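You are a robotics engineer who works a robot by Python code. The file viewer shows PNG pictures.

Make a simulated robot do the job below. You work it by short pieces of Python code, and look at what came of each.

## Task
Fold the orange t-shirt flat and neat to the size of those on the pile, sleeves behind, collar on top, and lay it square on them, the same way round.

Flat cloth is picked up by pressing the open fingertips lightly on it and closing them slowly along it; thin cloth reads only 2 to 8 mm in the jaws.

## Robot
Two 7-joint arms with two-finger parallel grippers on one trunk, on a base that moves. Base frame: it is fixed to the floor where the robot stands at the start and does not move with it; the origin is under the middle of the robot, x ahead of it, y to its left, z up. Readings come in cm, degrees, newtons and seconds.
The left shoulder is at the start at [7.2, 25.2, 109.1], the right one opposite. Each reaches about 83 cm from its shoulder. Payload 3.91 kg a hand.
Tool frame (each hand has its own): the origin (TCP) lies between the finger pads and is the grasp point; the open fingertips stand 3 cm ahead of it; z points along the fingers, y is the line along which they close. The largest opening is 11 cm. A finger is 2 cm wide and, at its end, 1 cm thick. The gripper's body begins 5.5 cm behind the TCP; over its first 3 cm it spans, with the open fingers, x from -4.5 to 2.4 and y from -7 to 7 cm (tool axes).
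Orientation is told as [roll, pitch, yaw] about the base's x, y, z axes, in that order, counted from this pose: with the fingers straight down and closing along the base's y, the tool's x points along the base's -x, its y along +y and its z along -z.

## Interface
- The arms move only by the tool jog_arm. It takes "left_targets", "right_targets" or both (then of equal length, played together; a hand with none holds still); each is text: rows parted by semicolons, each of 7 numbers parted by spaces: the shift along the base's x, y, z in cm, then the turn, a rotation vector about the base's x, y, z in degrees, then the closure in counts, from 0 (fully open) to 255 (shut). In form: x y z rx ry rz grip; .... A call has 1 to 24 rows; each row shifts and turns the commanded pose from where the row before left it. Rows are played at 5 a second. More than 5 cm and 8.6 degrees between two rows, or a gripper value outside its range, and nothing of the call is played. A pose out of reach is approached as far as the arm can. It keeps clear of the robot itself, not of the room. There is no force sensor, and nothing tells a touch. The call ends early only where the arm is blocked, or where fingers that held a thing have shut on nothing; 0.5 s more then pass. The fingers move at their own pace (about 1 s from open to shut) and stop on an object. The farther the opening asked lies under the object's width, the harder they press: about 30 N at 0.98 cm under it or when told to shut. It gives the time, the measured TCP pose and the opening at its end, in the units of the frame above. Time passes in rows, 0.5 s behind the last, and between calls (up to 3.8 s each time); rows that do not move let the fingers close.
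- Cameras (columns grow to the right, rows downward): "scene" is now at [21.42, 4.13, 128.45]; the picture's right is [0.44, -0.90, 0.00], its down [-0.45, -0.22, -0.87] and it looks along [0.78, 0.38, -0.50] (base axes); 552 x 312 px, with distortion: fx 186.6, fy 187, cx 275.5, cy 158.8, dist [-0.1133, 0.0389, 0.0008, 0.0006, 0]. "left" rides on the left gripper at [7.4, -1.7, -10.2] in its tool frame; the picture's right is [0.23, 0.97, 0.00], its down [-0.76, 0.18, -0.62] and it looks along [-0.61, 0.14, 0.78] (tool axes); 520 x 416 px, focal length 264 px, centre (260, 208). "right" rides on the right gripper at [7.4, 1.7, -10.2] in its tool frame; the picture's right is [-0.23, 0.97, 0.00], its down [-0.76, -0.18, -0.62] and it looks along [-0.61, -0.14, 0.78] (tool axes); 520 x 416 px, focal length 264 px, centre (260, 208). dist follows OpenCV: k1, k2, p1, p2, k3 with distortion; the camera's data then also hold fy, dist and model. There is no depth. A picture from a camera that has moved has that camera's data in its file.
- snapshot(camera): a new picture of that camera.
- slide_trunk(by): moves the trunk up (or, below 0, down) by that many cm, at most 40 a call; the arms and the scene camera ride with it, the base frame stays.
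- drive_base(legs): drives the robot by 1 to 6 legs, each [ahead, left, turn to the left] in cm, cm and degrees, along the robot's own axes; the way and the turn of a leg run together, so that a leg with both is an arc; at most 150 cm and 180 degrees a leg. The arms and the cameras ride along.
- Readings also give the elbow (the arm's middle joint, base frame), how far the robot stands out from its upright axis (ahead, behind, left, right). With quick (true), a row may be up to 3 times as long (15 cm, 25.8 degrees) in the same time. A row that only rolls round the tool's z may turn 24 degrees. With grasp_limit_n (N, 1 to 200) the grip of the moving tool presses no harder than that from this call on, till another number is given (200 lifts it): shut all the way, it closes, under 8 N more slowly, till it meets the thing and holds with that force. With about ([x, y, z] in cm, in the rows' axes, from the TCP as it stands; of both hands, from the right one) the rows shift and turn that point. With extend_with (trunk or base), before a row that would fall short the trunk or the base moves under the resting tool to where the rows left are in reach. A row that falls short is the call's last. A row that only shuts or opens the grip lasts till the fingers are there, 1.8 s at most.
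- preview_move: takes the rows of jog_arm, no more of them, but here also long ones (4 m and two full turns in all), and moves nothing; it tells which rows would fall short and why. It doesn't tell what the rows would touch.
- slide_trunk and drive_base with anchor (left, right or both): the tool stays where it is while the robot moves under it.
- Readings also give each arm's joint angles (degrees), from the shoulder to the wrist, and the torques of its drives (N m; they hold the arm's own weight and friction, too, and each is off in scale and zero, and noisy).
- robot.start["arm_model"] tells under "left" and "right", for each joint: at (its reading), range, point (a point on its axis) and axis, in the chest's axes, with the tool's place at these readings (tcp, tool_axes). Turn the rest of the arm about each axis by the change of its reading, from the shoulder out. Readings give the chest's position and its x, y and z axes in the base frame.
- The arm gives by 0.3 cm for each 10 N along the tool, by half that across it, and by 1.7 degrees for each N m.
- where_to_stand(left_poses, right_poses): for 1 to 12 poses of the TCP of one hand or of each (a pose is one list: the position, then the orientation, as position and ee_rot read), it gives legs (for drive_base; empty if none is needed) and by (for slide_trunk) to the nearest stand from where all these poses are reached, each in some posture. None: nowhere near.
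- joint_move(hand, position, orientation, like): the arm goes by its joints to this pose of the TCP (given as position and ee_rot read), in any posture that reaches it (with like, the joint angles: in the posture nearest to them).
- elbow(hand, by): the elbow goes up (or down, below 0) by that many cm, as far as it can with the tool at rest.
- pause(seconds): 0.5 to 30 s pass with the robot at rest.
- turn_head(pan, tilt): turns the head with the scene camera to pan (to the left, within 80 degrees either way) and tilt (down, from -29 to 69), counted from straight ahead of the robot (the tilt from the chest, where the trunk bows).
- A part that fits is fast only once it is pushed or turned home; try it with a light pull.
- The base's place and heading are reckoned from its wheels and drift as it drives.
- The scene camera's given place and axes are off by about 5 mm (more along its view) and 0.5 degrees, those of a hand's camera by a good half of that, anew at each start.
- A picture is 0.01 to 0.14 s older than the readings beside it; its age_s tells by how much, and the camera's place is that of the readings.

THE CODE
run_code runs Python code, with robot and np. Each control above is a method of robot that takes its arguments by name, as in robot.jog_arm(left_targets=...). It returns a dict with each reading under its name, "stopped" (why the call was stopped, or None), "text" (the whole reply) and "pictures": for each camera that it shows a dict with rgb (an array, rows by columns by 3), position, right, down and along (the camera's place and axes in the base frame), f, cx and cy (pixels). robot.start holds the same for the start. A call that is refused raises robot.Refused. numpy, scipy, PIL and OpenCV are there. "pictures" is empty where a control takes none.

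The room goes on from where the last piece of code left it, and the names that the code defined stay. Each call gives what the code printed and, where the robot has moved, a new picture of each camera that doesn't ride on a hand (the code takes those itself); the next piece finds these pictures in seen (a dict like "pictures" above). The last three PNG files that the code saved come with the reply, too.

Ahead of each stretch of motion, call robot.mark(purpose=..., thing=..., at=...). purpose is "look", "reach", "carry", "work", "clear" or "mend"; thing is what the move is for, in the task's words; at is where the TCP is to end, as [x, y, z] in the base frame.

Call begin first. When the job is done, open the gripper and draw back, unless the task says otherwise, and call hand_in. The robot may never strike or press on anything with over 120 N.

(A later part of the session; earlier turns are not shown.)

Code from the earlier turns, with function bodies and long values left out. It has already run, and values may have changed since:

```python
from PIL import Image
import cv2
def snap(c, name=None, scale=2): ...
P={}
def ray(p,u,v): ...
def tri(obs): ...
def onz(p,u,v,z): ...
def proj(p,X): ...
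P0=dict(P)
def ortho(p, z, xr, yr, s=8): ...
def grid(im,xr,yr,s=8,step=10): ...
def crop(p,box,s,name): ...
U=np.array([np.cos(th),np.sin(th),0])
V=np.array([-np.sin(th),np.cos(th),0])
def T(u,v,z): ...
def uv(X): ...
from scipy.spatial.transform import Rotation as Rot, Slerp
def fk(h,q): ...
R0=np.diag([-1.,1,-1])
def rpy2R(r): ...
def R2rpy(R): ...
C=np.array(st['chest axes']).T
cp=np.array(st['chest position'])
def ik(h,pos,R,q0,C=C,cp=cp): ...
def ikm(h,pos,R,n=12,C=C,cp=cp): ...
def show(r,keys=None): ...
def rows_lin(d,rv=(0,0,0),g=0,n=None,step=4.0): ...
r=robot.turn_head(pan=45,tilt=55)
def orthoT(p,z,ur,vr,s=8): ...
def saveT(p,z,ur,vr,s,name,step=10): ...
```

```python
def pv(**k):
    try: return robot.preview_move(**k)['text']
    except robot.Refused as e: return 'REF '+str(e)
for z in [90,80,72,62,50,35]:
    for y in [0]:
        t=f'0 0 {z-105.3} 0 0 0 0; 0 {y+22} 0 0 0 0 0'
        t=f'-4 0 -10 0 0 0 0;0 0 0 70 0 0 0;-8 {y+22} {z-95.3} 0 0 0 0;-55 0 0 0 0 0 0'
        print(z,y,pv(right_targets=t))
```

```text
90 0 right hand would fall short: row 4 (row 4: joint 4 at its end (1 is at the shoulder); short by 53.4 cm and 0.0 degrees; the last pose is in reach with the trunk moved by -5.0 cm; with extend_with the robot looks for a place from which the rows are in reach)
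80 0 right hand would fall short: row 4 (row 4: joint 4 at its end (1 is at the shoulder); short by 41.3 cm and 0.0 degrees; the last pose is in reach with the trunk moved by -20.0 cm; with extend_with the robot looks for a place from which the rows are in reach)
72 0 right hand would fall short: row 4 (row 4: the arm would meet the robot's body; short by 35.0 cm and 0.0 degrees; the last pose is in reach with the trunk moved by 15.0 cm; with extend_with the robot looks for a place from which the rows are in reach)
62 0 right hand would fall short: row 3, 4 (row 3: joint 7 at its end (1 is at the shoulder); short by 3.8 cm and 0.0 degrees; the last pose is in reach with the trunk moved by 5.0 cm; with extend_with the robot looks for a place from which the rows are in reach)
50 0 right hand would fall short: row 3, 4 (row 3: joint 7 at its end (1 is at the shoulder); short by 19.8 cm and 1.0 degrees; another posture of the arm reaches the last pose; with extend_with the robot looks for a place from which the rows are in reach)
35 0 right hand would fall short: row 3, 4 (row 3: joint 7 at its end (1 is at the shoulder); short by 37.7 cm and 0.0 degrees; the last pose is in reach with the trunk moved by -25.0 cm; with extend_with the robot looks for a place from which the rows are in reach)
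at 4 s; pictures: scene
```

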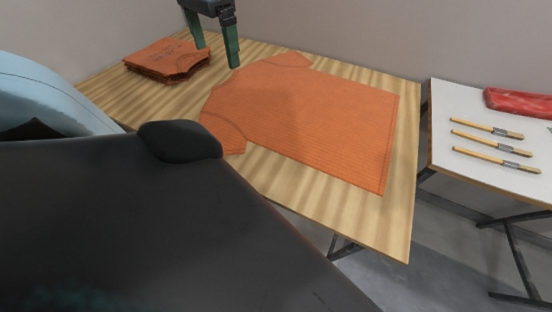

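```python
import re
for rot in ['70 0 0','45 0 0','0 0 0','0 45 0','0 70 0']:
  for z in [84,78,74,70,66,60,52]:
    for y in [0,10]:
        t=f'-4 0 -10 0 0 0 0;0 0 0 {rot} 0;-12 {y+22} {z-95.3} 0 0 0 0;-40 0 0 0 0 0 0'
        s=pv(right_targets=t)
        m=re.search(r'\(row (\d): (.*?); short by ([\d.]+)',s)
        if m and m.group(1)=='4': print(rot,z,y,m.group(2)[:35],'x=',round(-14+float(m.group(3)),1))
        elif not m: print(rot,z,y,s[:50])
```

```text
70 0 0 84 0 joint 4 at its end (1 is at the sho x= 23.3
70 0 0 84 10 the arm would meet the robot's body x= 16.9
70 0 0 78 0 the arm would meet the robot's body x= 13.4
70 0 0 78 10 the arm would meet the robot's body x= 13.5
70 0 0 74 0 the arm would meet the robot's body x= 11.1
70 0 0 74 10 the arm would meet the robot's body x= 11.2
70 0 0 70 0 the arm would meet the robot's body x= 8.8
70 0 0 70 10 the arm would meet the robot's body x= 8.7
70 0 0 66 0 the arm would meet the robot's body x= 3.5
70 0 0 66 10 the arm would meet the robot's body x= 6.0
70 0 0 60 10 the arm would meet the robot's body x= 10.7
45 0 0 84 10 the arm would meet the robot's body x= 18.9
45 0 0 78 0 joint 4 at its end (1 is at the sho x= 21.5
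45 0 0 78 10 the arm would meet the robot's body x= 15.4
45 0 0 74 0 joint 4, 5 at its end (1 is at the  x= 13.9
45 0 0 74 10 joint 5 at its end (1 is at the sho x= 15.7
45 0 0 70 0 the arm would meet the robot's body x= 10.8
45 0 0 70 10 joint 5 at its end (1 is at the sho x= 15.9
45 0 0 66 0 the arm would meet the robot's body x= 9.0
45 0 0 66 10 joint 5 at its end (1 is at the sho x= 14.8
45 0 0 60 0 the arm would meet the robot's body x= 6.6
45 0 0 60 10 the arm would meet the robot's body x= 11.9
45 0 0 52 0 the arm would meet the robot's body x= 13.5
45 0 0 52 10 the arm would meet the robot's body x= 15.1
0 0 0 84 0 the arm would meet the robot's body x= 20.2
0 0 0 84 10 the arm would meet the robot's body x= 20.1
0 0 0 78 0 the arm would meet the robot's body x= 16.6
0 0 0 78 10 the arm would meet the robot's body x= 16.6
0 0 0 74 0 the arm would meet the robot's body x= 14.3
0 0 0 74 10 the arm would meet the robot's body x= 14.3
0 0 0 70 0 the arm would meet the robot's body x= 12.0
0 0 0 70 10 the arm would meet the robot's body x= 11.9
0 0 0 66 0 the arm would meet the robot's body x= 9.6
0 0 0 66 10 the arm would meet the robot's body x= 9.6
0 0 0 60 0 the arm would meet the robot's body x= 5.5
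0 0 0 60 10 the arm would meet the robot's body x= 5.1
0 0 0 52 0 the arm would meet the robot's body x= 12.6
0 0 0 52 10 the arm would meet the robot's body x= 10.2
0 45 0 84 0 the arm would meet the robot's body x= 11.4
0 45 0 84 10 the arm would meet the robot's body x= 11.5
0 45 0 78 0 the arm would meet the robot's body x= 7.9
0 45 0 78 10 the arm would meet the robot's body x= 7.9
0 45 0 74 0 the arm would meet the robot's body x= 5.5
0 45 0 74 10 the arm would meet the robot's body x= 5.5
0 45 0 70 0 the arm would meet the robot's body x= 3.2
0 45 0 70 10 the arm would meet the robot's body x= 3.3
0 45 0 66 0 the arm would meet the robot's body x= 0.9
0 45 0 66 10 the arm would meet the robot's body x= 0.9
0 45 0 60 0 the arm would meet the robot's body x= 6.0
0 45 0 60 10 the arm would meet the robot's body x= 3.8
0 45 0 52 0 the arm would meet the robot's body x= 13.1
0 70 0 84 0 the arm would meet the robot's body x= 6.5
0 70 0 84 10 the arm would meet the robot's body x= 6.5
0 70 0 78 0 the arm would meet the robot's body x= 2.9
0 70 0 78 10 the arm would meet the robot's body x= 3.0
0 70 0 74 0 the arm would meet the robot's body x= -1.7
0 70 0 74 10 the arm would meet the robot's body x= -1.7
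0 70 0 70 0 the arm would meet the robot's body x= -2.7
0 70 0 70 10 the arm would meet the robot's body x= -4.0
0 70 0 66 0 the arm would meet the robot's body x= 0.9
0 70 0 60 0 the arm would meet the robot's body x= 6.2
at 4 s; pictures: scene
```

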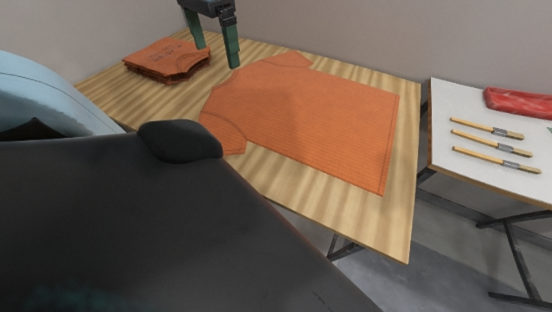

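```python
robot.mark(purpose='reach',thing='orange t-shirt',at=list(T(39,-22,105)))
r=robot.drive_base(legs=[[-3.0,0.0,17.8]]);print(r['robot x, y, heading'],r['stopped'],r['time'])
r=robot.slide_trunk(by=14,anchor='both');print(r['stopped'],r['time'])
robot.mark(purpose='look',thing='orange t-shirt',at=list(T(39,-22,105)))
r=robot.turn_head(pan=15,tilt=52)
show(r)
P['scene']=snap('scene')
saveT(P['scene'],79.8,(25,125),(-40,130),7,'o_scene.png')
```

```text
[-3.12, -0.47, 17.9] None 5.1
None 7.9
time: 9.2
left_position: [19.48, 49.85, 109.36]
left_ee_rot: [0.5, 0.0, 17.6]
left_gripper_width: 11.01
left_joint angles: [-8.9, 120.9, 10.8, 117.4, 110.9, -66.7, 31.5]
left_joint torques: [11.29, 10.79, 6.63, -2.64, -0.07, -0.2, 0.09]
left_elbow: [-8.89, 53.81, 139.6]
right_position: [43.71, -8.55, 105.22]
right_ee_rot: [0.2, -0.2, 18.0]
right_gripper_width: 11.01
right_joint angles: [106.6, 49.2, -95.7, 113.8, -88.2, 86.5, -115.7]
right_joint torques: [13.83, 0.33, 7.29, -0.27, -0.15, 0.08, 0.1]
right_elbow: [36.5, -38.6, 125.9]
trunk travel left (down, up): [-49.5, 1.9]
robot x, y, heading: [-3.14, -0.47, 17.9]
stands out: [47.0, 28.0, 61.0, 55.0]
chest position: [-2.96, -0.48, 124.62]
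chest axes: [[0.9313, 0.2998, -0.207], [-0.3064, 0.9519, 0.0], [0.1971, 0.0634, 0.9783]]
head pan, tilt: [15.1, 52.0]
at 9 s; pictures: scene, scene.png, o_scene.png
```

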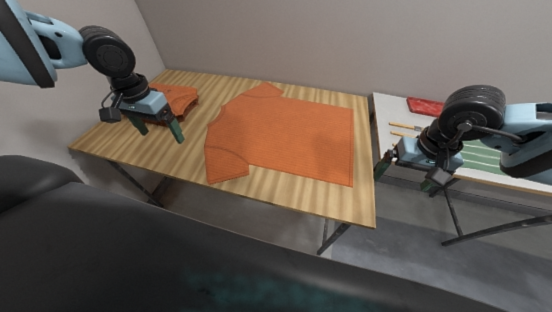

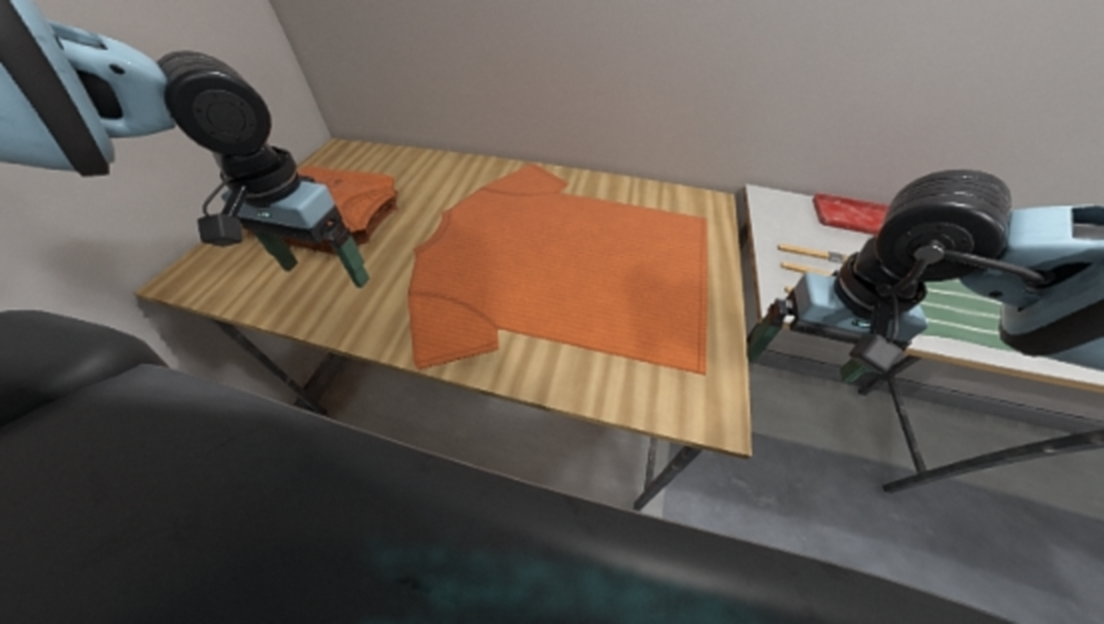

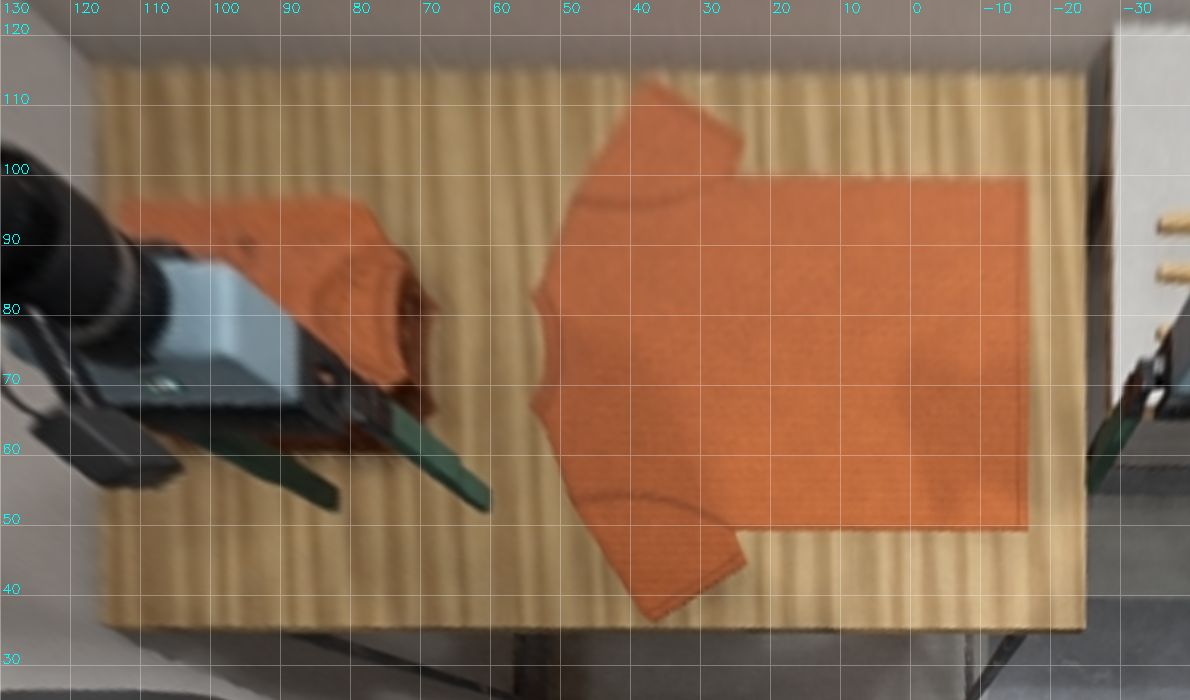

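```python
P2=dict(P)
print({k:v for k,v in P['scene'].items() if k!='rgb'})
S=r
def upd(r):
    global S,C,cp
    S=r;C=np.array(r['chest axes']).T;cp=np.array(r['chest position']);return r
upd(r)
TH=17.8
def RT(yaw=0,pitch=0,roll=0):
    # orientation in table frame: yaw about z first, then pitch about v, then roll about u
    Rz=Rot.from_euler('z',TH,degrees=True)
    return (Rz*Rot.from_euler('x',roll,degrees=True)*Rot.from_euler('y',pitch,degrees=True)*Rot.from_euler('z',yaw,degrees=True)).as_matrix()@R0
q=np.array([110,50,-90,110,-88,86,0.])
for pos,yaw in [((41,32.5,91),121),((41,32.5,83),121),((25,32.5,86),121),((33,32.5,97),105),((43,32.5,101),90),((55,32.5,90),70)]:
    q,e=ik('left',T(*pos),RT(yaw),q,C,cp);print(pos,q,e,uv(C@fk('left',q)[2][3]+cp))
q=np.array(S['right_joint angles'])
for pos,yaw in [((52,-15,91),-90),((52,-15,83),-90),((37,-15,85),-90),((43,-15,90),-90),((50,-15,85),-90)]:
    q,e=ik('right',T(*pos),RT(yaw),q,C,cp);print(pos,q,e,uv(C@fk('right',q)[2][3]+cp))
```

```text
{'position': array([  7.04,   4.87, 141.46]), 'right': array([ 0.5443, -0.8389,  0.    ]), 'down': array([-0.6606, -0.4286, -0.6163]), 'along': array([ 0.517 ,  0.3354, -0.7875]), 'f': 186.6, 'cx': 275.5, 'cy': 158.8, 'fy': 187.0, 'dist': array([-0.1133,  0.0389,  0.0008,  0.0006,  0.    ]), 'model': 'radial', 'age_s': 0.033}
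(41, 32.5, 91) [  92.4   56.8 -102.   102.2  -99.8   71.7  -11.5] 0.0 [ 19.24  51.9  120.16]
(41, 32.5, 83) [  84.5   52.2 -104.6   94.1 -104.1   62.9  -12.3] 0.0 [ 20.38  50.18 116.68]
(25, 32.5, 86) [  81.3   71.6 -107.8  129.  -120.6   66.4    5.9] 0.0 [ 11.    56.33 118.69]
(33, 32.5, 97) [ 95.5  68.9 -98.2 123.4 -99.9  79.5 -19.4] 0.0 [ 13.56  55.64 122.12]
(43, 32.5, 101) [100.   57.4 -94.5 102.5 -92.4  84.2 -44.7] 0.0 [ 19.39  52.09 123.28]
(55, 32.5, 90) [ 89.4  35.3 -95.4  59.9 -92.7  73.9 -84.6] 0.0 [ 27.1   42.46 117.66]
(52, -15, 91) [ 91.3  23.5 -97.7  70.6 -95.5  75.6 -41.5] 0.0 [ 30.11 -35.28 117.95]
(52, -15, 83) [ 83.9  19.1 -99.6  60.7 -97.9  68.4 -45.4] 0.0 [ 29.69 -32.83 113.68]
(37, -15, 85) [  83.5   35.9 -102.3  104.1 -111.1   72.   -16.7] 0.0 [ 26.03 -41.88 114.52]
(43, -15, 90) [  88.7   33.3  -98.    95.4 -102.8   76.1  -25.5] 0.0 [ 27.59 -40.52 117.05]
(50, -15, 85) [  84.5   23.5  -97.4   70.7 -100.9   71.4  -40. ] 0.0 [ 29.15 -35.27 114.33]
at 9 s; pictures: none, as the robot has not moved
```

```python
def cnt(w): return int(round(np.clip(255*(1-w/11.0),0,255)))
CMD={}
def sync(h,g=None):
    CMD[h]=dict(p=np.array(S[h+'_position'],float),R=rpy2R(S[h+'_ee_rot']),g=CMD.get(h,{}).get('g',0) if g is None else g)
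def mkrows(h,poses):
    p=CMD[h]['p'];R=CMD[h]['R'];out=[]
    for (pp,RR,g) in poses:
        d=np.array(pp)-p;rv=Rot.from_matrix(RR@R.T).as_rotvec(degrees=True)
        out.append(' '.join(f'{x:.3f}' for x in np.r_[d,rv])+f' {int(round(g))}');p=np.array(pp);R=RR
    return ';'.join(out)
def path(h,way,n,ease=True):
    # way: list of (uvz, R, grip); smooth polyline from the commanded pose, n rows
    pts=[CMD[h]['p']]+[w[0][0]*U+w[0][1]*V+np.array([0,0,w[0][2]]) for w in way]
    Rs=[CMD[h]['R']]+[w[1] for w in way];gs=[CMD[h]['g']]+[w[2] for w in way]
    L=[0]
    for i in range(1,len(pts)):
        L.append(L[-1]+max(np.linalg.norm(pts[i]-pts[i-1]),Rot.from_matrix(Rs[i]@Rs[i-1].T).magnitude()*57.3*.5,1e-3))
    L=np.array(L)/L[-1];sl=Slerp(L,Rot.from_matrix(Rs));pts=np.array(pts);out=[]
    for k in range(1,n+1):
        t=k/n
        if ease: t=.6*t+.4*(.5-.5*np.cos(np.pi*t))
        t=min(t,1)
        out.append((np.array([np.interp(t,L,pts[:,j]) for j in range(3)]),sl(t).as_matrix(),np.interp(t,L,gs)))
    return out
def brief():
    for h in ['left','right']:
        print(h,'uvz',uv(S[h+'_position']),'cmd',uv(CMD[h]['p']) if h in CMD else None,'rot',S[h+'_ee_rot'],'w',S[h+'_gripper_width'],'q',S[h+'_joint angles'],'tq',S[h+'_joint torques'],'el',uv(S[h+'_elbow']))
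    print('t',S['time'],'stopped',S['stopped'],'base',uv(list(S['robot x, y, heading'][:2])+[0])[:2],S['robot x, y, heading'][2])
def play(left=None,right=None,preview=False,**kw):
    a={}
    if left: a['left_targets']=mkrows('left',left)
    if right: a['right_targets']=mkrows('right',right)
    if preview: return pv(**a)
    r=upd(robot.jog_arm(**a,**kw))
    for h,ps in (('left',left),('right',right)):
        if ps: CMD[h]=dict(p=np.array(ps[-1][0]),R=ps[-1][1],g=ps[-1][2])
    if r['stopped']: print(r['text'])
    return r
def hs(c,name=None,s=2):
    p=robot.snapshot(camera=c)['pictures'][c];P[c]=p
    a=p['rgb'] if c=='scene' else p['rgb'][::-1,::-1]
    Image.fromarray(a).resize((a.shape[1]*s,a.shape[0]*s),Image.LANCZOS).save(name or c+'.png');return p
robot.mark(purpose='reach',thing='near sleeve of the orange t-shirt',at=list(T(41,32,97)))
r=upd(robot.joint_move(hand='left',position=list(T(41,32,97)),orientation=[0,0,TH+121],like=[96,58,-100,104,-96,78,-11]))
sync('left',0);sync('right',0);brief()
hs('left');PL1=P['left']
```

```text
left uvz [40.94 32.08 97.06] cmd [40.94 32.08 97.06] rot [-0.2, 0.1, 138.8] w 11.01 q [95.6, 58.9, -95.8, 106.5, -96.6, 80.0, -10.8] tq [14.84, 0.44, 7.92, 0.34, -0.12, -0.23, 0.12] el [ 18.57  52.65 121.69]
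right uvz [ 38.98 -21.5  105.32] cmd [ 38.98 -21.5  105.32] rot [0.2, -0.3, 18.0] w 11.01 q [106.8, 49.2, -95.6, 113.9, -88.2, 86.6, -115.6] tq [13.21, 0.29, 6.7, -0.25, -0.19, -0.1, 0.12] el [ 22.95 -47.91 125.9 ]
t 16.4 stopped None base [-3.13  0.51] 17.9
at 16 s; pictures: scene, left.png
```

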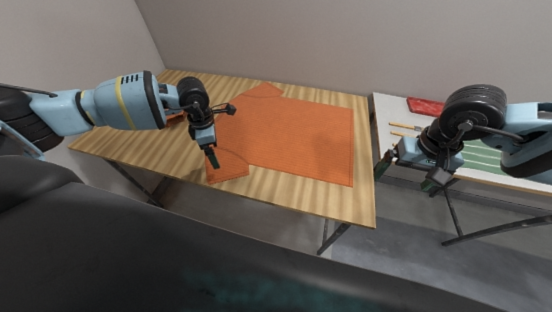

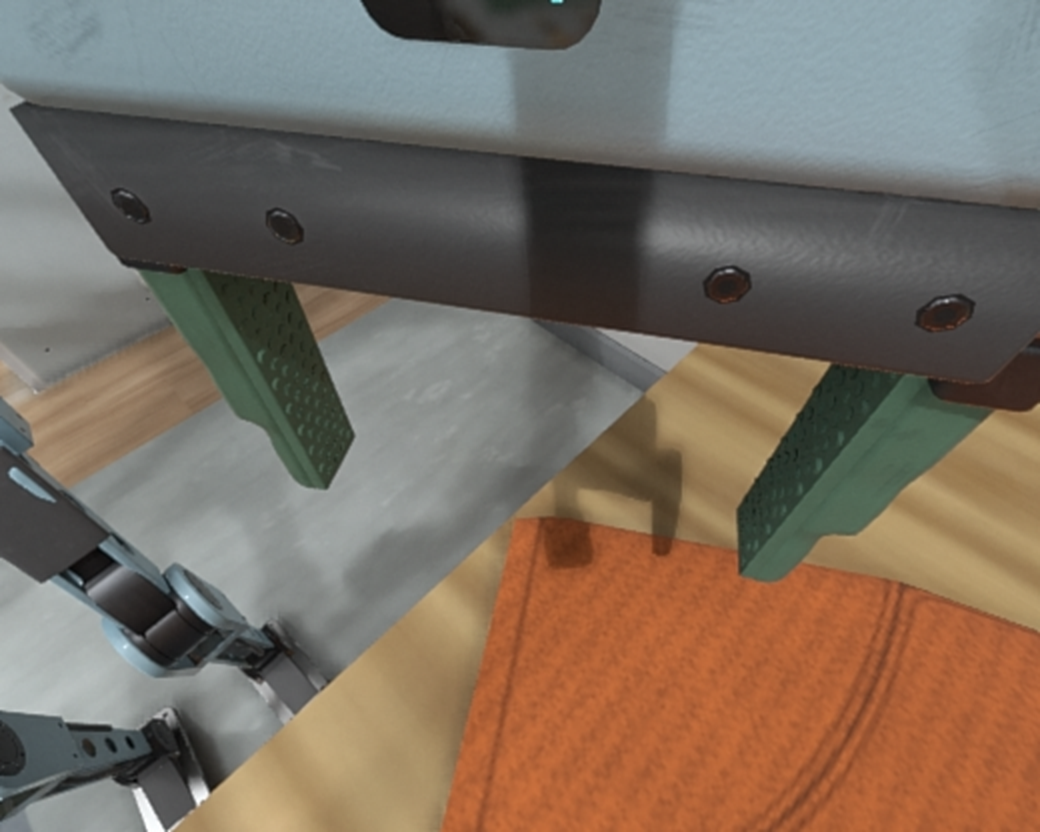

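```python
def hp(p,x,y): # pixel of the rotated 2x picture -> raw pixel
    return (1040-x)/2-.5,(832-y)/2-.5
print([uv(onz(PL1,*hp(PL1,*a),79.8)) for a in [(514,519),(441,830),(902,582)]])
robot.mark(purpose='reach',thing='near cuff and hem corner of the orange t-shirt',at=list(T(52,-15,89)))
g=cnt(4.2)
L=path('left',[((41.2,33.2,89),RT(121),g)],14)
R_=path('right',[((52,-15,89),RT(-90),g)],14)
print(play(L,R_,preview=True))
play(L,R_);brief()
hs('left');hs('right');PL2=P['left'];PR2=P['right']
```

```text
[array([36.1 , 36.69, 79.8 ]), array([43.79, 24.54, 79.8 ]), array([53.54, 48.42, 79.8 ])]
every row is in reach
left uvz [41.28 33.2  88.93] cmd [41.2 33.2 89. ] rot [0.2, -0.2, 139.1] w 4.23 q [87.1, 56.4, -98.2, 99.4, -101.8, 71.4, -13.2] tq [15.3, 1.94, 7.8, 0.99, -0.14, -0.29, 0.05] el [ 19.02  51.75 118.41]
right uvz [ 52.05 -14.93  88.85] cmd [ 52. -15.  89.] rot [-0.1, 0.0, -72.4] w 4.23 q [89.3, 22.3, -98.2, 68.1, -96.2, 73.8, -42.3] tq [17.98, 0.93, 5.85, 0.92, -0.21, -0.13, 0.18] el [ 30.06 -34.65 116.81]
t 19.6 stopped None base [-3.13  0.51] 17.9
at 20 s; pictures: scene, left.png, right.png
```

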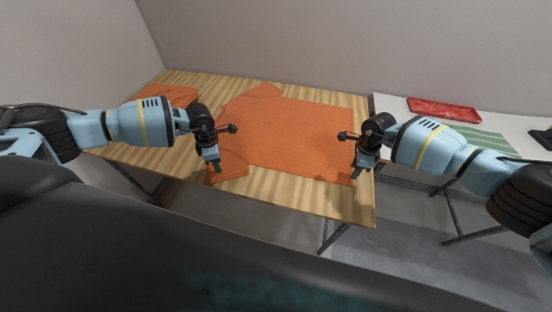

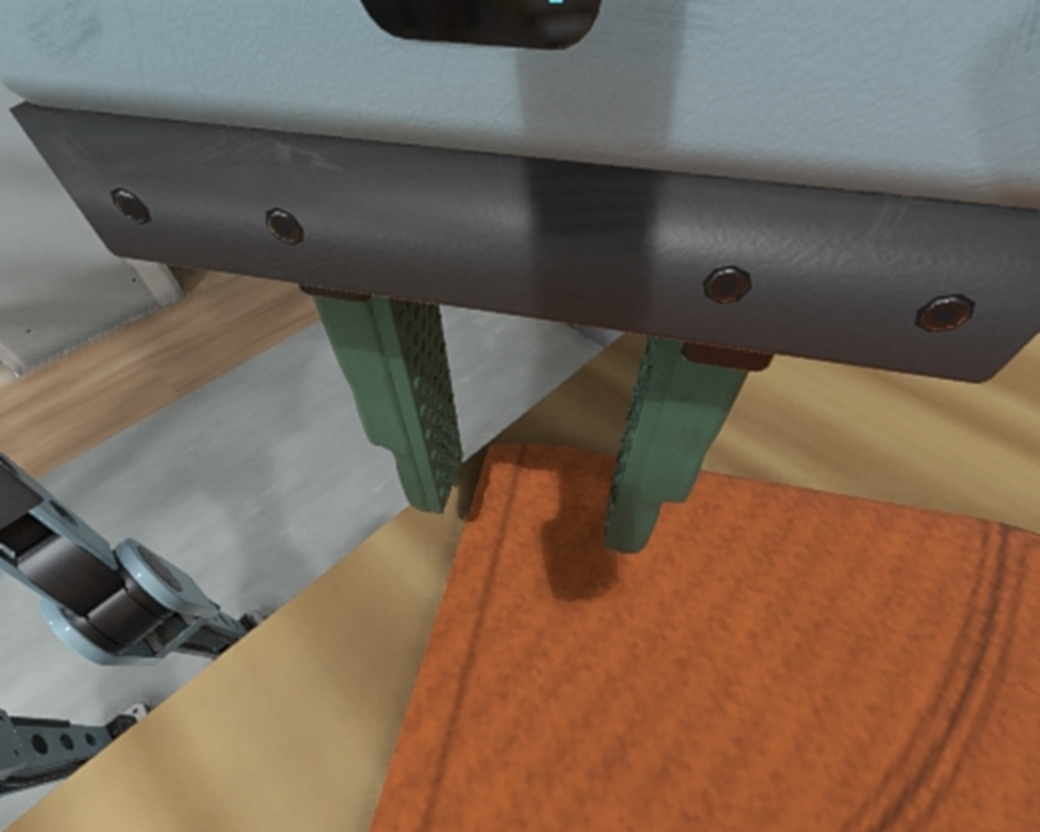

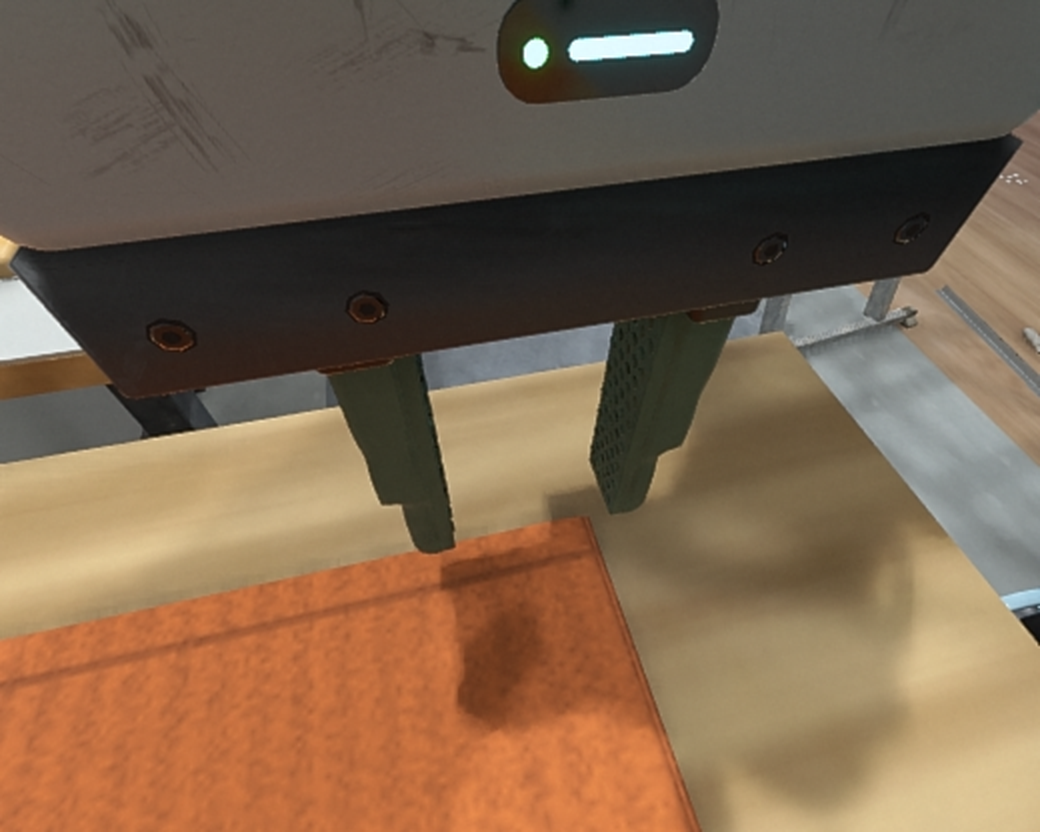

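```python
x,e=tri([(PL1,*hp(PL1,514,519)),(PL2,*hp(PL2,490,446))]);print(uv(x),e)
x,e=tri([(PL1,*hp(PL1,902,582)),(PL2,*hp(PL2,1006,523))]);print(uv(x),e)
x,e=tri([(P0['right'],257,197),(PR2,*hp(PR2,588,517))]);print(uv(x),e)
print([uv(onz(PL2,*hp(PL2,*a),79.8)) for a in [(490,446),(371,830),(1006,523)]])
print([uv(onz(PR2,*hp(PR2,*a),79.8)) for a in [(588,517),(702,830),(0,641),(783,332)]])
def tips(h):
    p=np.array(S[h+'_position']);R=rpy2R(S[h+'_ee_rot']);w=S[h+'_gripper_width']/2
    return [p+R@np.array([a,b*w,3]) for b in(-1,1) for a in (1,-1)]
for h,p in(('left',PL2),('right',PR2)):
    for t in tips(h):
        a,b,_=proj(p,t);print(h,uv(t),round(1040-2*a-1),round(832-2*b-1))
```

```text
[36.31 36.42 80.42] [0.04, 0.04]
[53.47 48.17 80.12] [0.01, 0.01]
[ 48.81 -16.93  79.93] [0.19, 0.19]
[array([35.95, 36.67, 79.8 ]), array([43.3 , 24.89, 79.8 ]), array([53.59, 48.51, 79.8 ])]
[array([ 48.79, -16.78,  79.8 ]), array([48.69, -6.48, 79.8 ]), array([ 70.22, -16.94,  79.8 ]), array([ 35.17, -24.87,  79.8 ])]
left [43.59 33.45 85.92] 590 546
left [42.55 35.16 85.93] 600 483
left [39.97 31.25 85.93] 439 514
left [38.93 32.96 85.94] 460 456
right [ 49.93 -13.92  85.85] 603 513
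right [ 49.93 -15.92  85.85] 582 456
right [ 54.16 -13.93  85.85] 454 545
right [ 54.16 -15.93  85.85] 443 483
at 20 s; pictures: none, as the robot has not moved
```

```python
L=path('left',[((41.4,33.3,83.2),RT(121),g)],6)
R_=path('right',[((51.9,-14.9,83.2),RT(-90),g)],6)
play(L,R_);brief()
hs('left');hs('right')
```

```text
left uvz [41.35 33.31 83.14] cmd [41.4 33.3 83.2] rot [0.2, -0.2, 138.9] w 4.23 q [82.2, 52.6, -101.1, 92.6, -104.2, 64.5, -14.6] tq [15.62, 2.63, 7.58, 0.89, 0.02, -0.21, 0.03] el [ 19.94  50.32 116.11]
right uvz [ 51.97 -14.9   83.52] cmd [ 51.9 -14.9  83.2] rot [0.3, -0.1, -72.3] w 4.2 q [84.1, 19.3, -99.3, 61.3, -98.3, 68.8, -44.9] tq [13.93, 0.89, 3.56, 1.1, -0.01, -0.38, 0.15] el [ 29.65 -32.94 113.9 ]
t 21.7 stopped None base [-3.13  0.51] 17.9
at 23 s; pictures: scene, left.png, right.png
```

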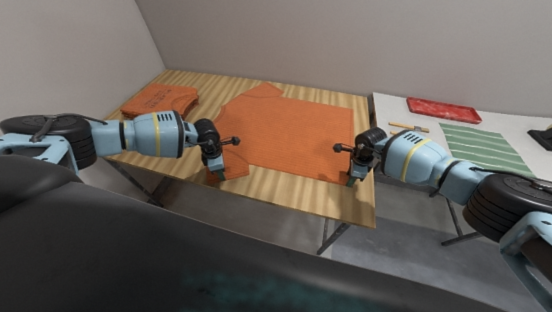

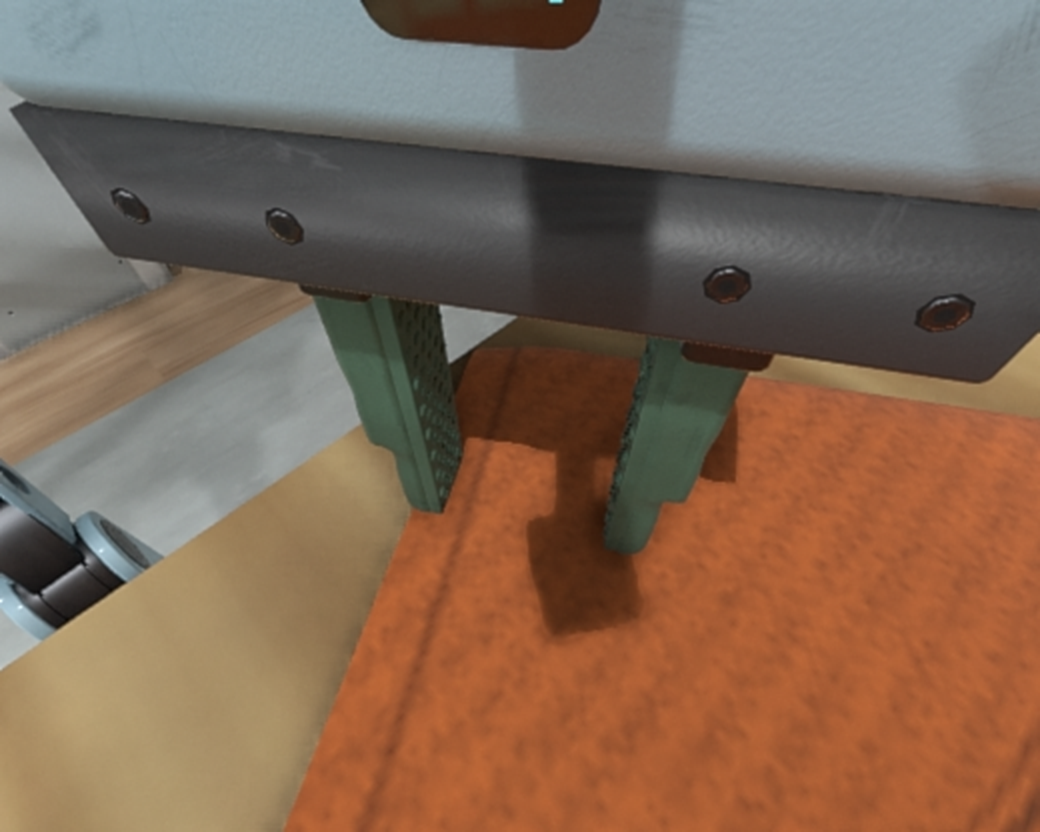

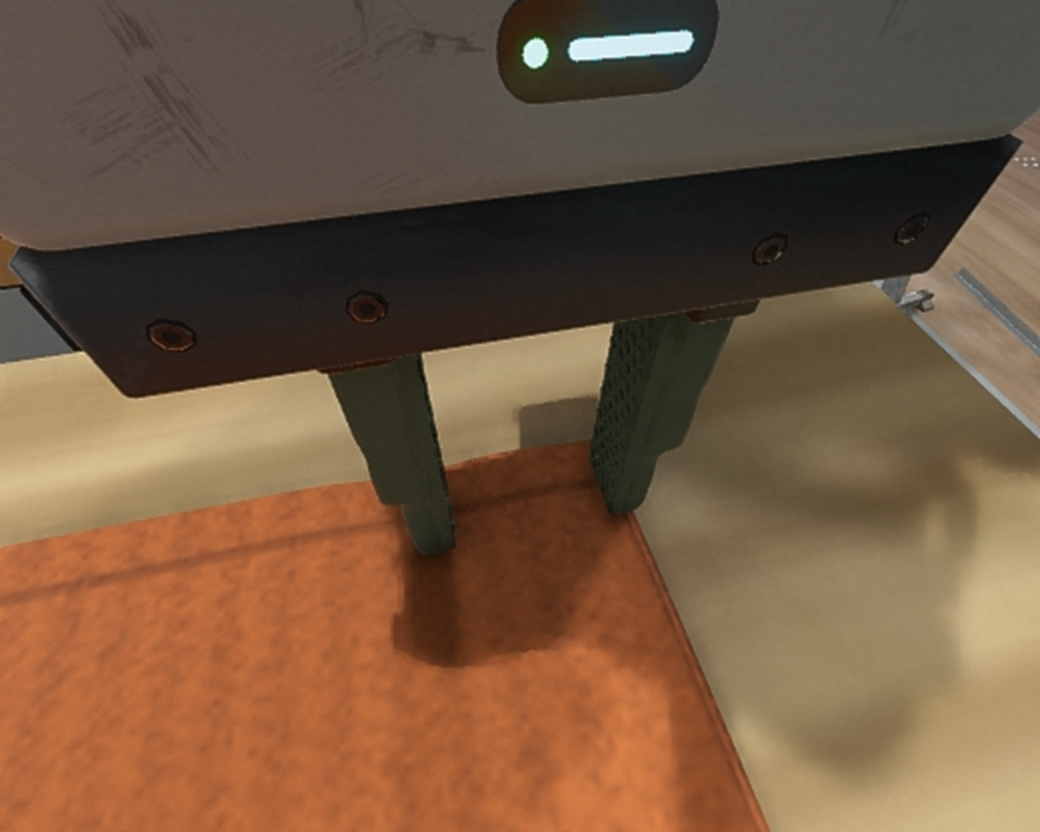

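```python
L=path('left',[((41.4,33.3,82.75),RT(121),g)],2)
R_=path('right',[((51.9,-14.9,83.3),RT(-90),g)],2)
play(L,R_);brief()
```

```text
left uvz [41.5  33.31 83.  ] cmd [41.4  33.3  82.75] rot [0.1, -0.1, 139.0] w 4.2 q [82.0, 52.4, -101.1, 92.1, -104.2, 64.3, -14.7] tq [13.59, 2.45, 6.08, 0.41, -0.21, -0.37, 0.05] el [ 20.02  50.29 116.01]
right uvz [ 51.97 -14.91  83.52] cmd [ 51.9 -14.9  83.3] rot [0.3, 0.0, -72.3] w 4.2 q [84.1, 19.3, -99.3, 61.3, -98.2, 68.8, -44.9] tq [14.49, 0.05, 3.97, 0.56, -0.02, -0.32, 0.05] el [ 29.65 -32.94 113.9 ]
t 23.3 stopped None base [-3.13  0.51] 17.9
at 23 s; pictures: scene
```

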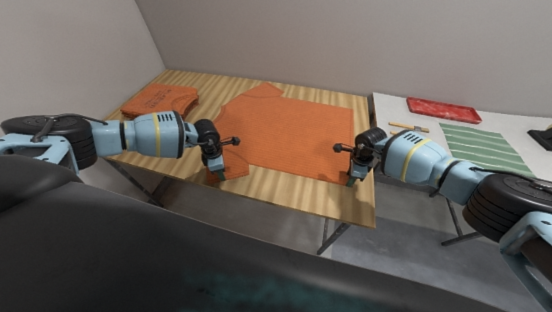

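```python
robot.mark(purpose='work',thing='pinch the near side of the orange t-shirt',at=list(T(53.4,-14.9,83.3)))
L=path('left',[((41.4+1.5*.857,33.3+1.5*.515,82.8),RT(121),255)],8,ease=False)
R_=path('right',[((53.4,-14.9,83.35),RT(-90),255)],8,ease=False)
L+=L[-1:]*2;R_+=R_[-1:]*2
play(L,R_);brief()
hs('left');hs('right')
```

```text
left uvz [42.77 34.02 83.03] cmd [42.69 34.07 82.8 ] rot [0.3, 0.0, 138.9] w 0.72 q [82.1, 51.5, -100.4, 88.7, -102.5, 64.4, -17.9] tq [14.46, 3.78, 6.3, 0.6, -0.34, -0.23, 0.1] el [ 20.41  49.84 115.91]
right uvz [ 53.42 -14.87  83.54] cmd [ 53.4  -14.9   83.35] rot [-0.1, 0.0, -72.2] w 0.6 q [83.9, 16.6, -98.5, 55.0, -96.8, 69.3, -49.0] tq [16.65, 0.66, 4.61, 0.21, -0.25, -0.3, 0.13] el [ 29.94 -31.36 113.7 ]
t 25.6 stopped None base [-3.13  0.51] 17.9
at 26 s; pictures: scene, left.png, right.png
```

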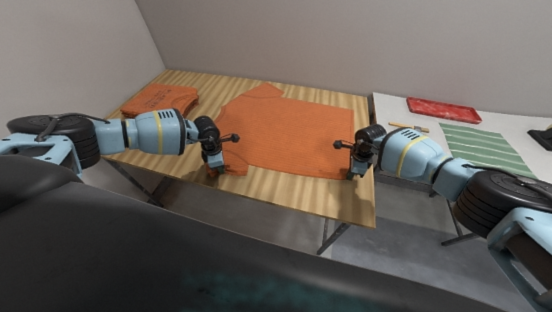

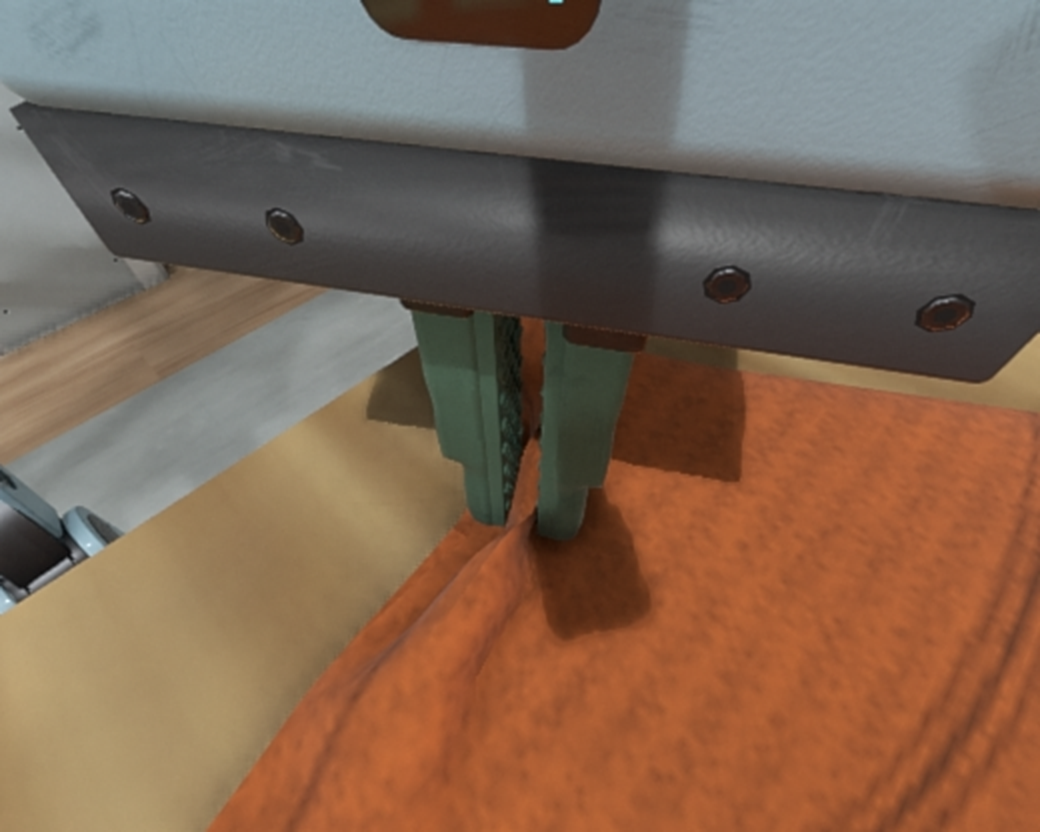

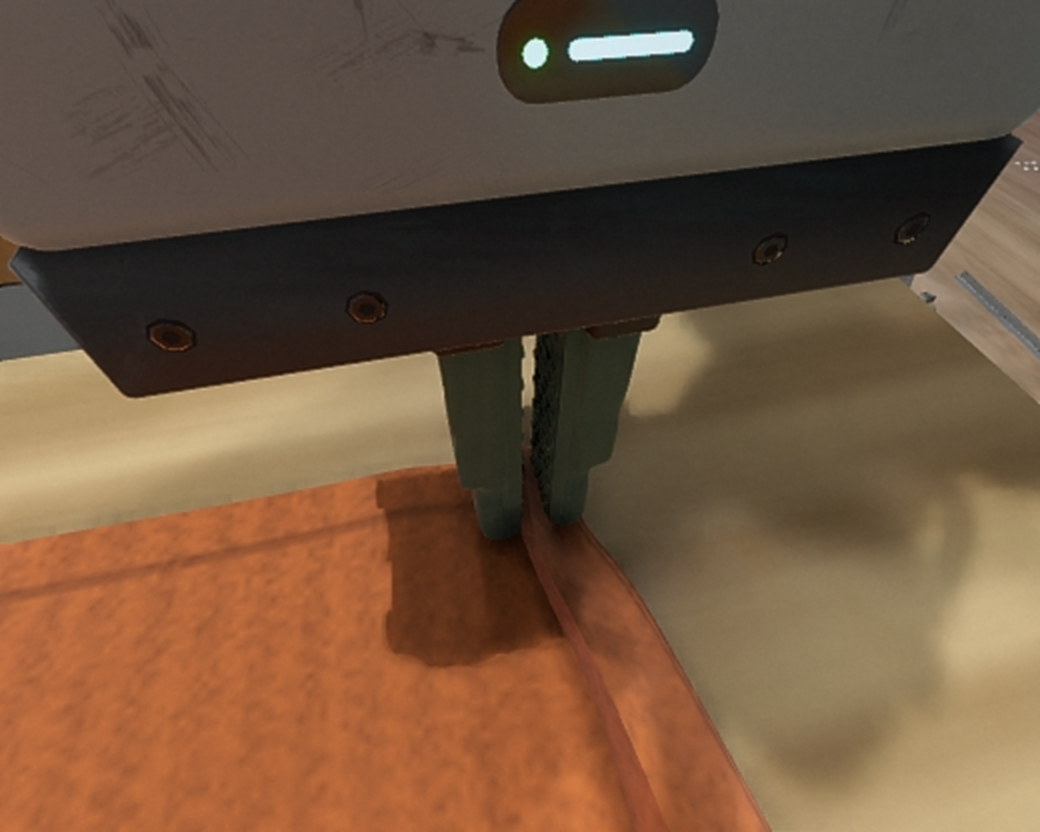

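```python
robot.mark(purpose='work',thing='draw the orange t-shirt within reach',at=list(T(36.4,-14.9,85.5)))
L=path('left',[((41.7,34.1,85.3),RT(121),255),((25.7,34.1,85.5),RT(121),255)],14)
R_=path('right',[((52.4,-14.9,85.6),RT(-90),255),((36.4,-14.9,85.8),RT(-90),255)],14)
s=play(L,R_,preview=True);print(s)
if 'every' in s:
    play(L,R_);brief()
    hs('left');hs('right');hs('scene');saveT(P['scene'],80.1,(15,115),(-40,130),7,'scene.png')
```

```text
every row is in reach
left uvz [25.8  34.05 85.56] cmd [25.7 34.1 85.5] rot [0.2, -0.2, 138.9] w 0.36 q [79.1, 72.9, -105.0, 126.2, -119.1, 65.7, 1.8] tq [9.74, 3.84, 6.05, 2.55, 0.06, -0.07, 0.03] el [ 10.19  56.6  118.61]
right uvz [ 36.41 -14.86  85.84] cmd [ 36.4 -14.9  85.8] rot [-0.1, 0.1, -72.2] w 0.57 q [86.0, 36.1, -104.5, 106.1, -109.8, 71.3, -15.0] tq [13.94, 0.92, 6.09, 1.85, -0.09, 0.07, 0.1] el [ 26.33 -41.98 115.61]
t 28.8 stopped None base [-3.13  0.51] 17.9
at 29 s; pictures: scene, left.png, right.png, scene.png
```

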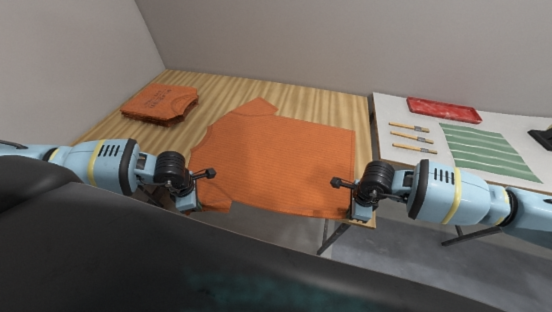

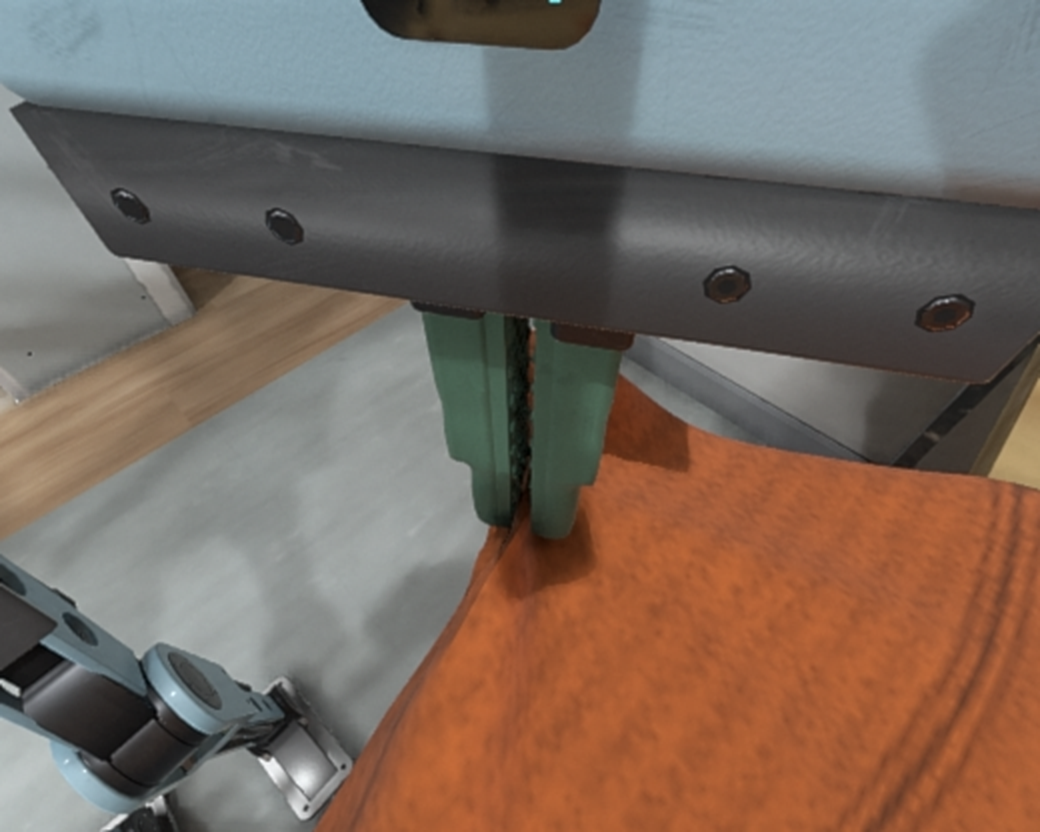

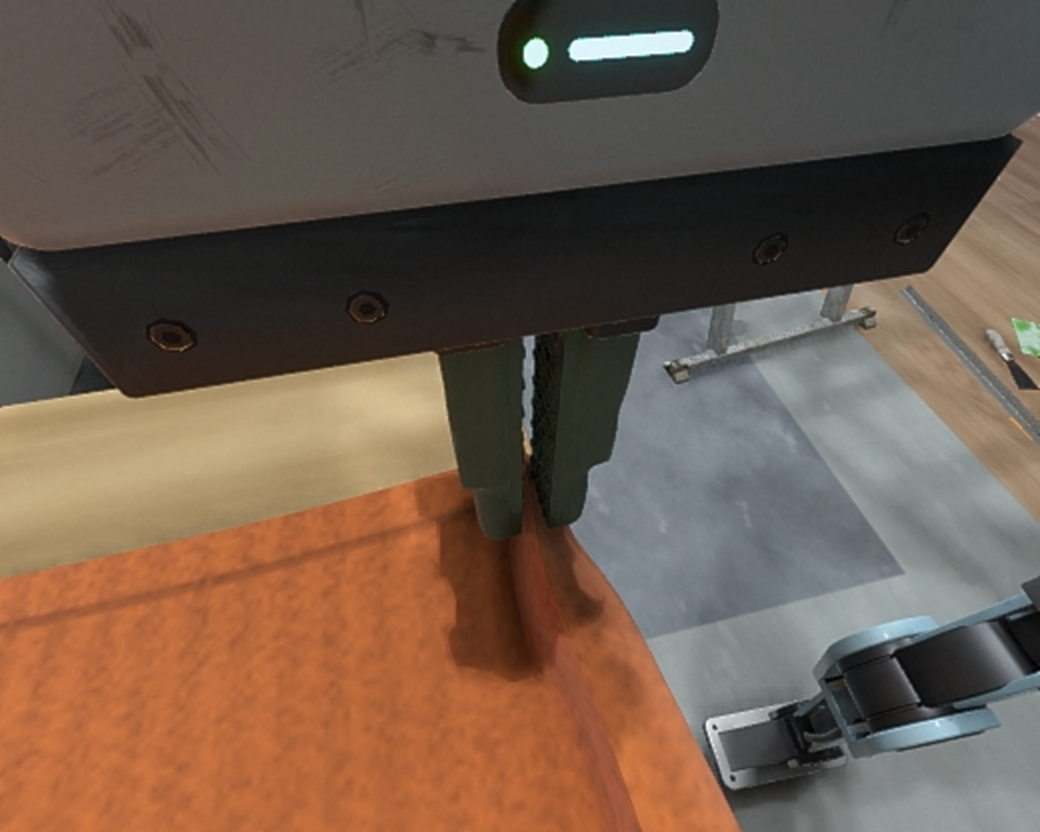

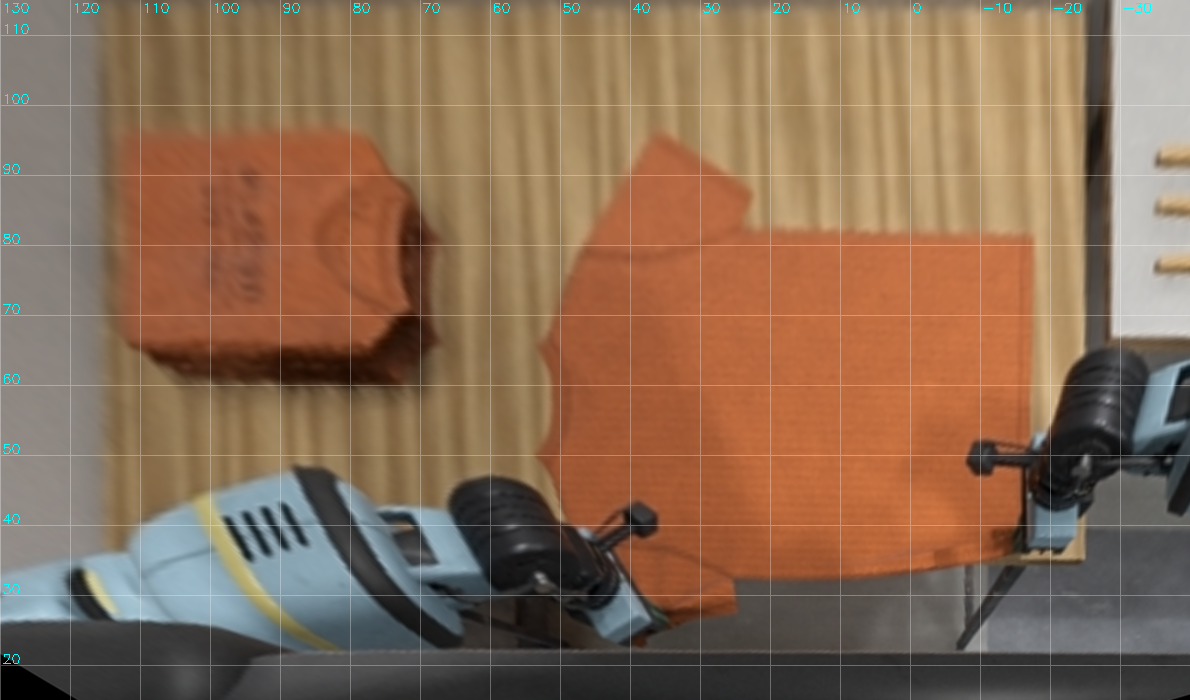

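```python
P3=dict(P)
crop(P3['scene'],(110,75,210,135),11,'c1.png')
saveT(P3['scene'],85.5,(50,100),(55,115),14,'o_pile.png',5)
saveT(P3['scene'],80.1,(25,105),(-25,60),12,'o_scene.png',5)
```

```text
at 29 s; pictures: c1.png, o_pile.png, o_scene.png
```

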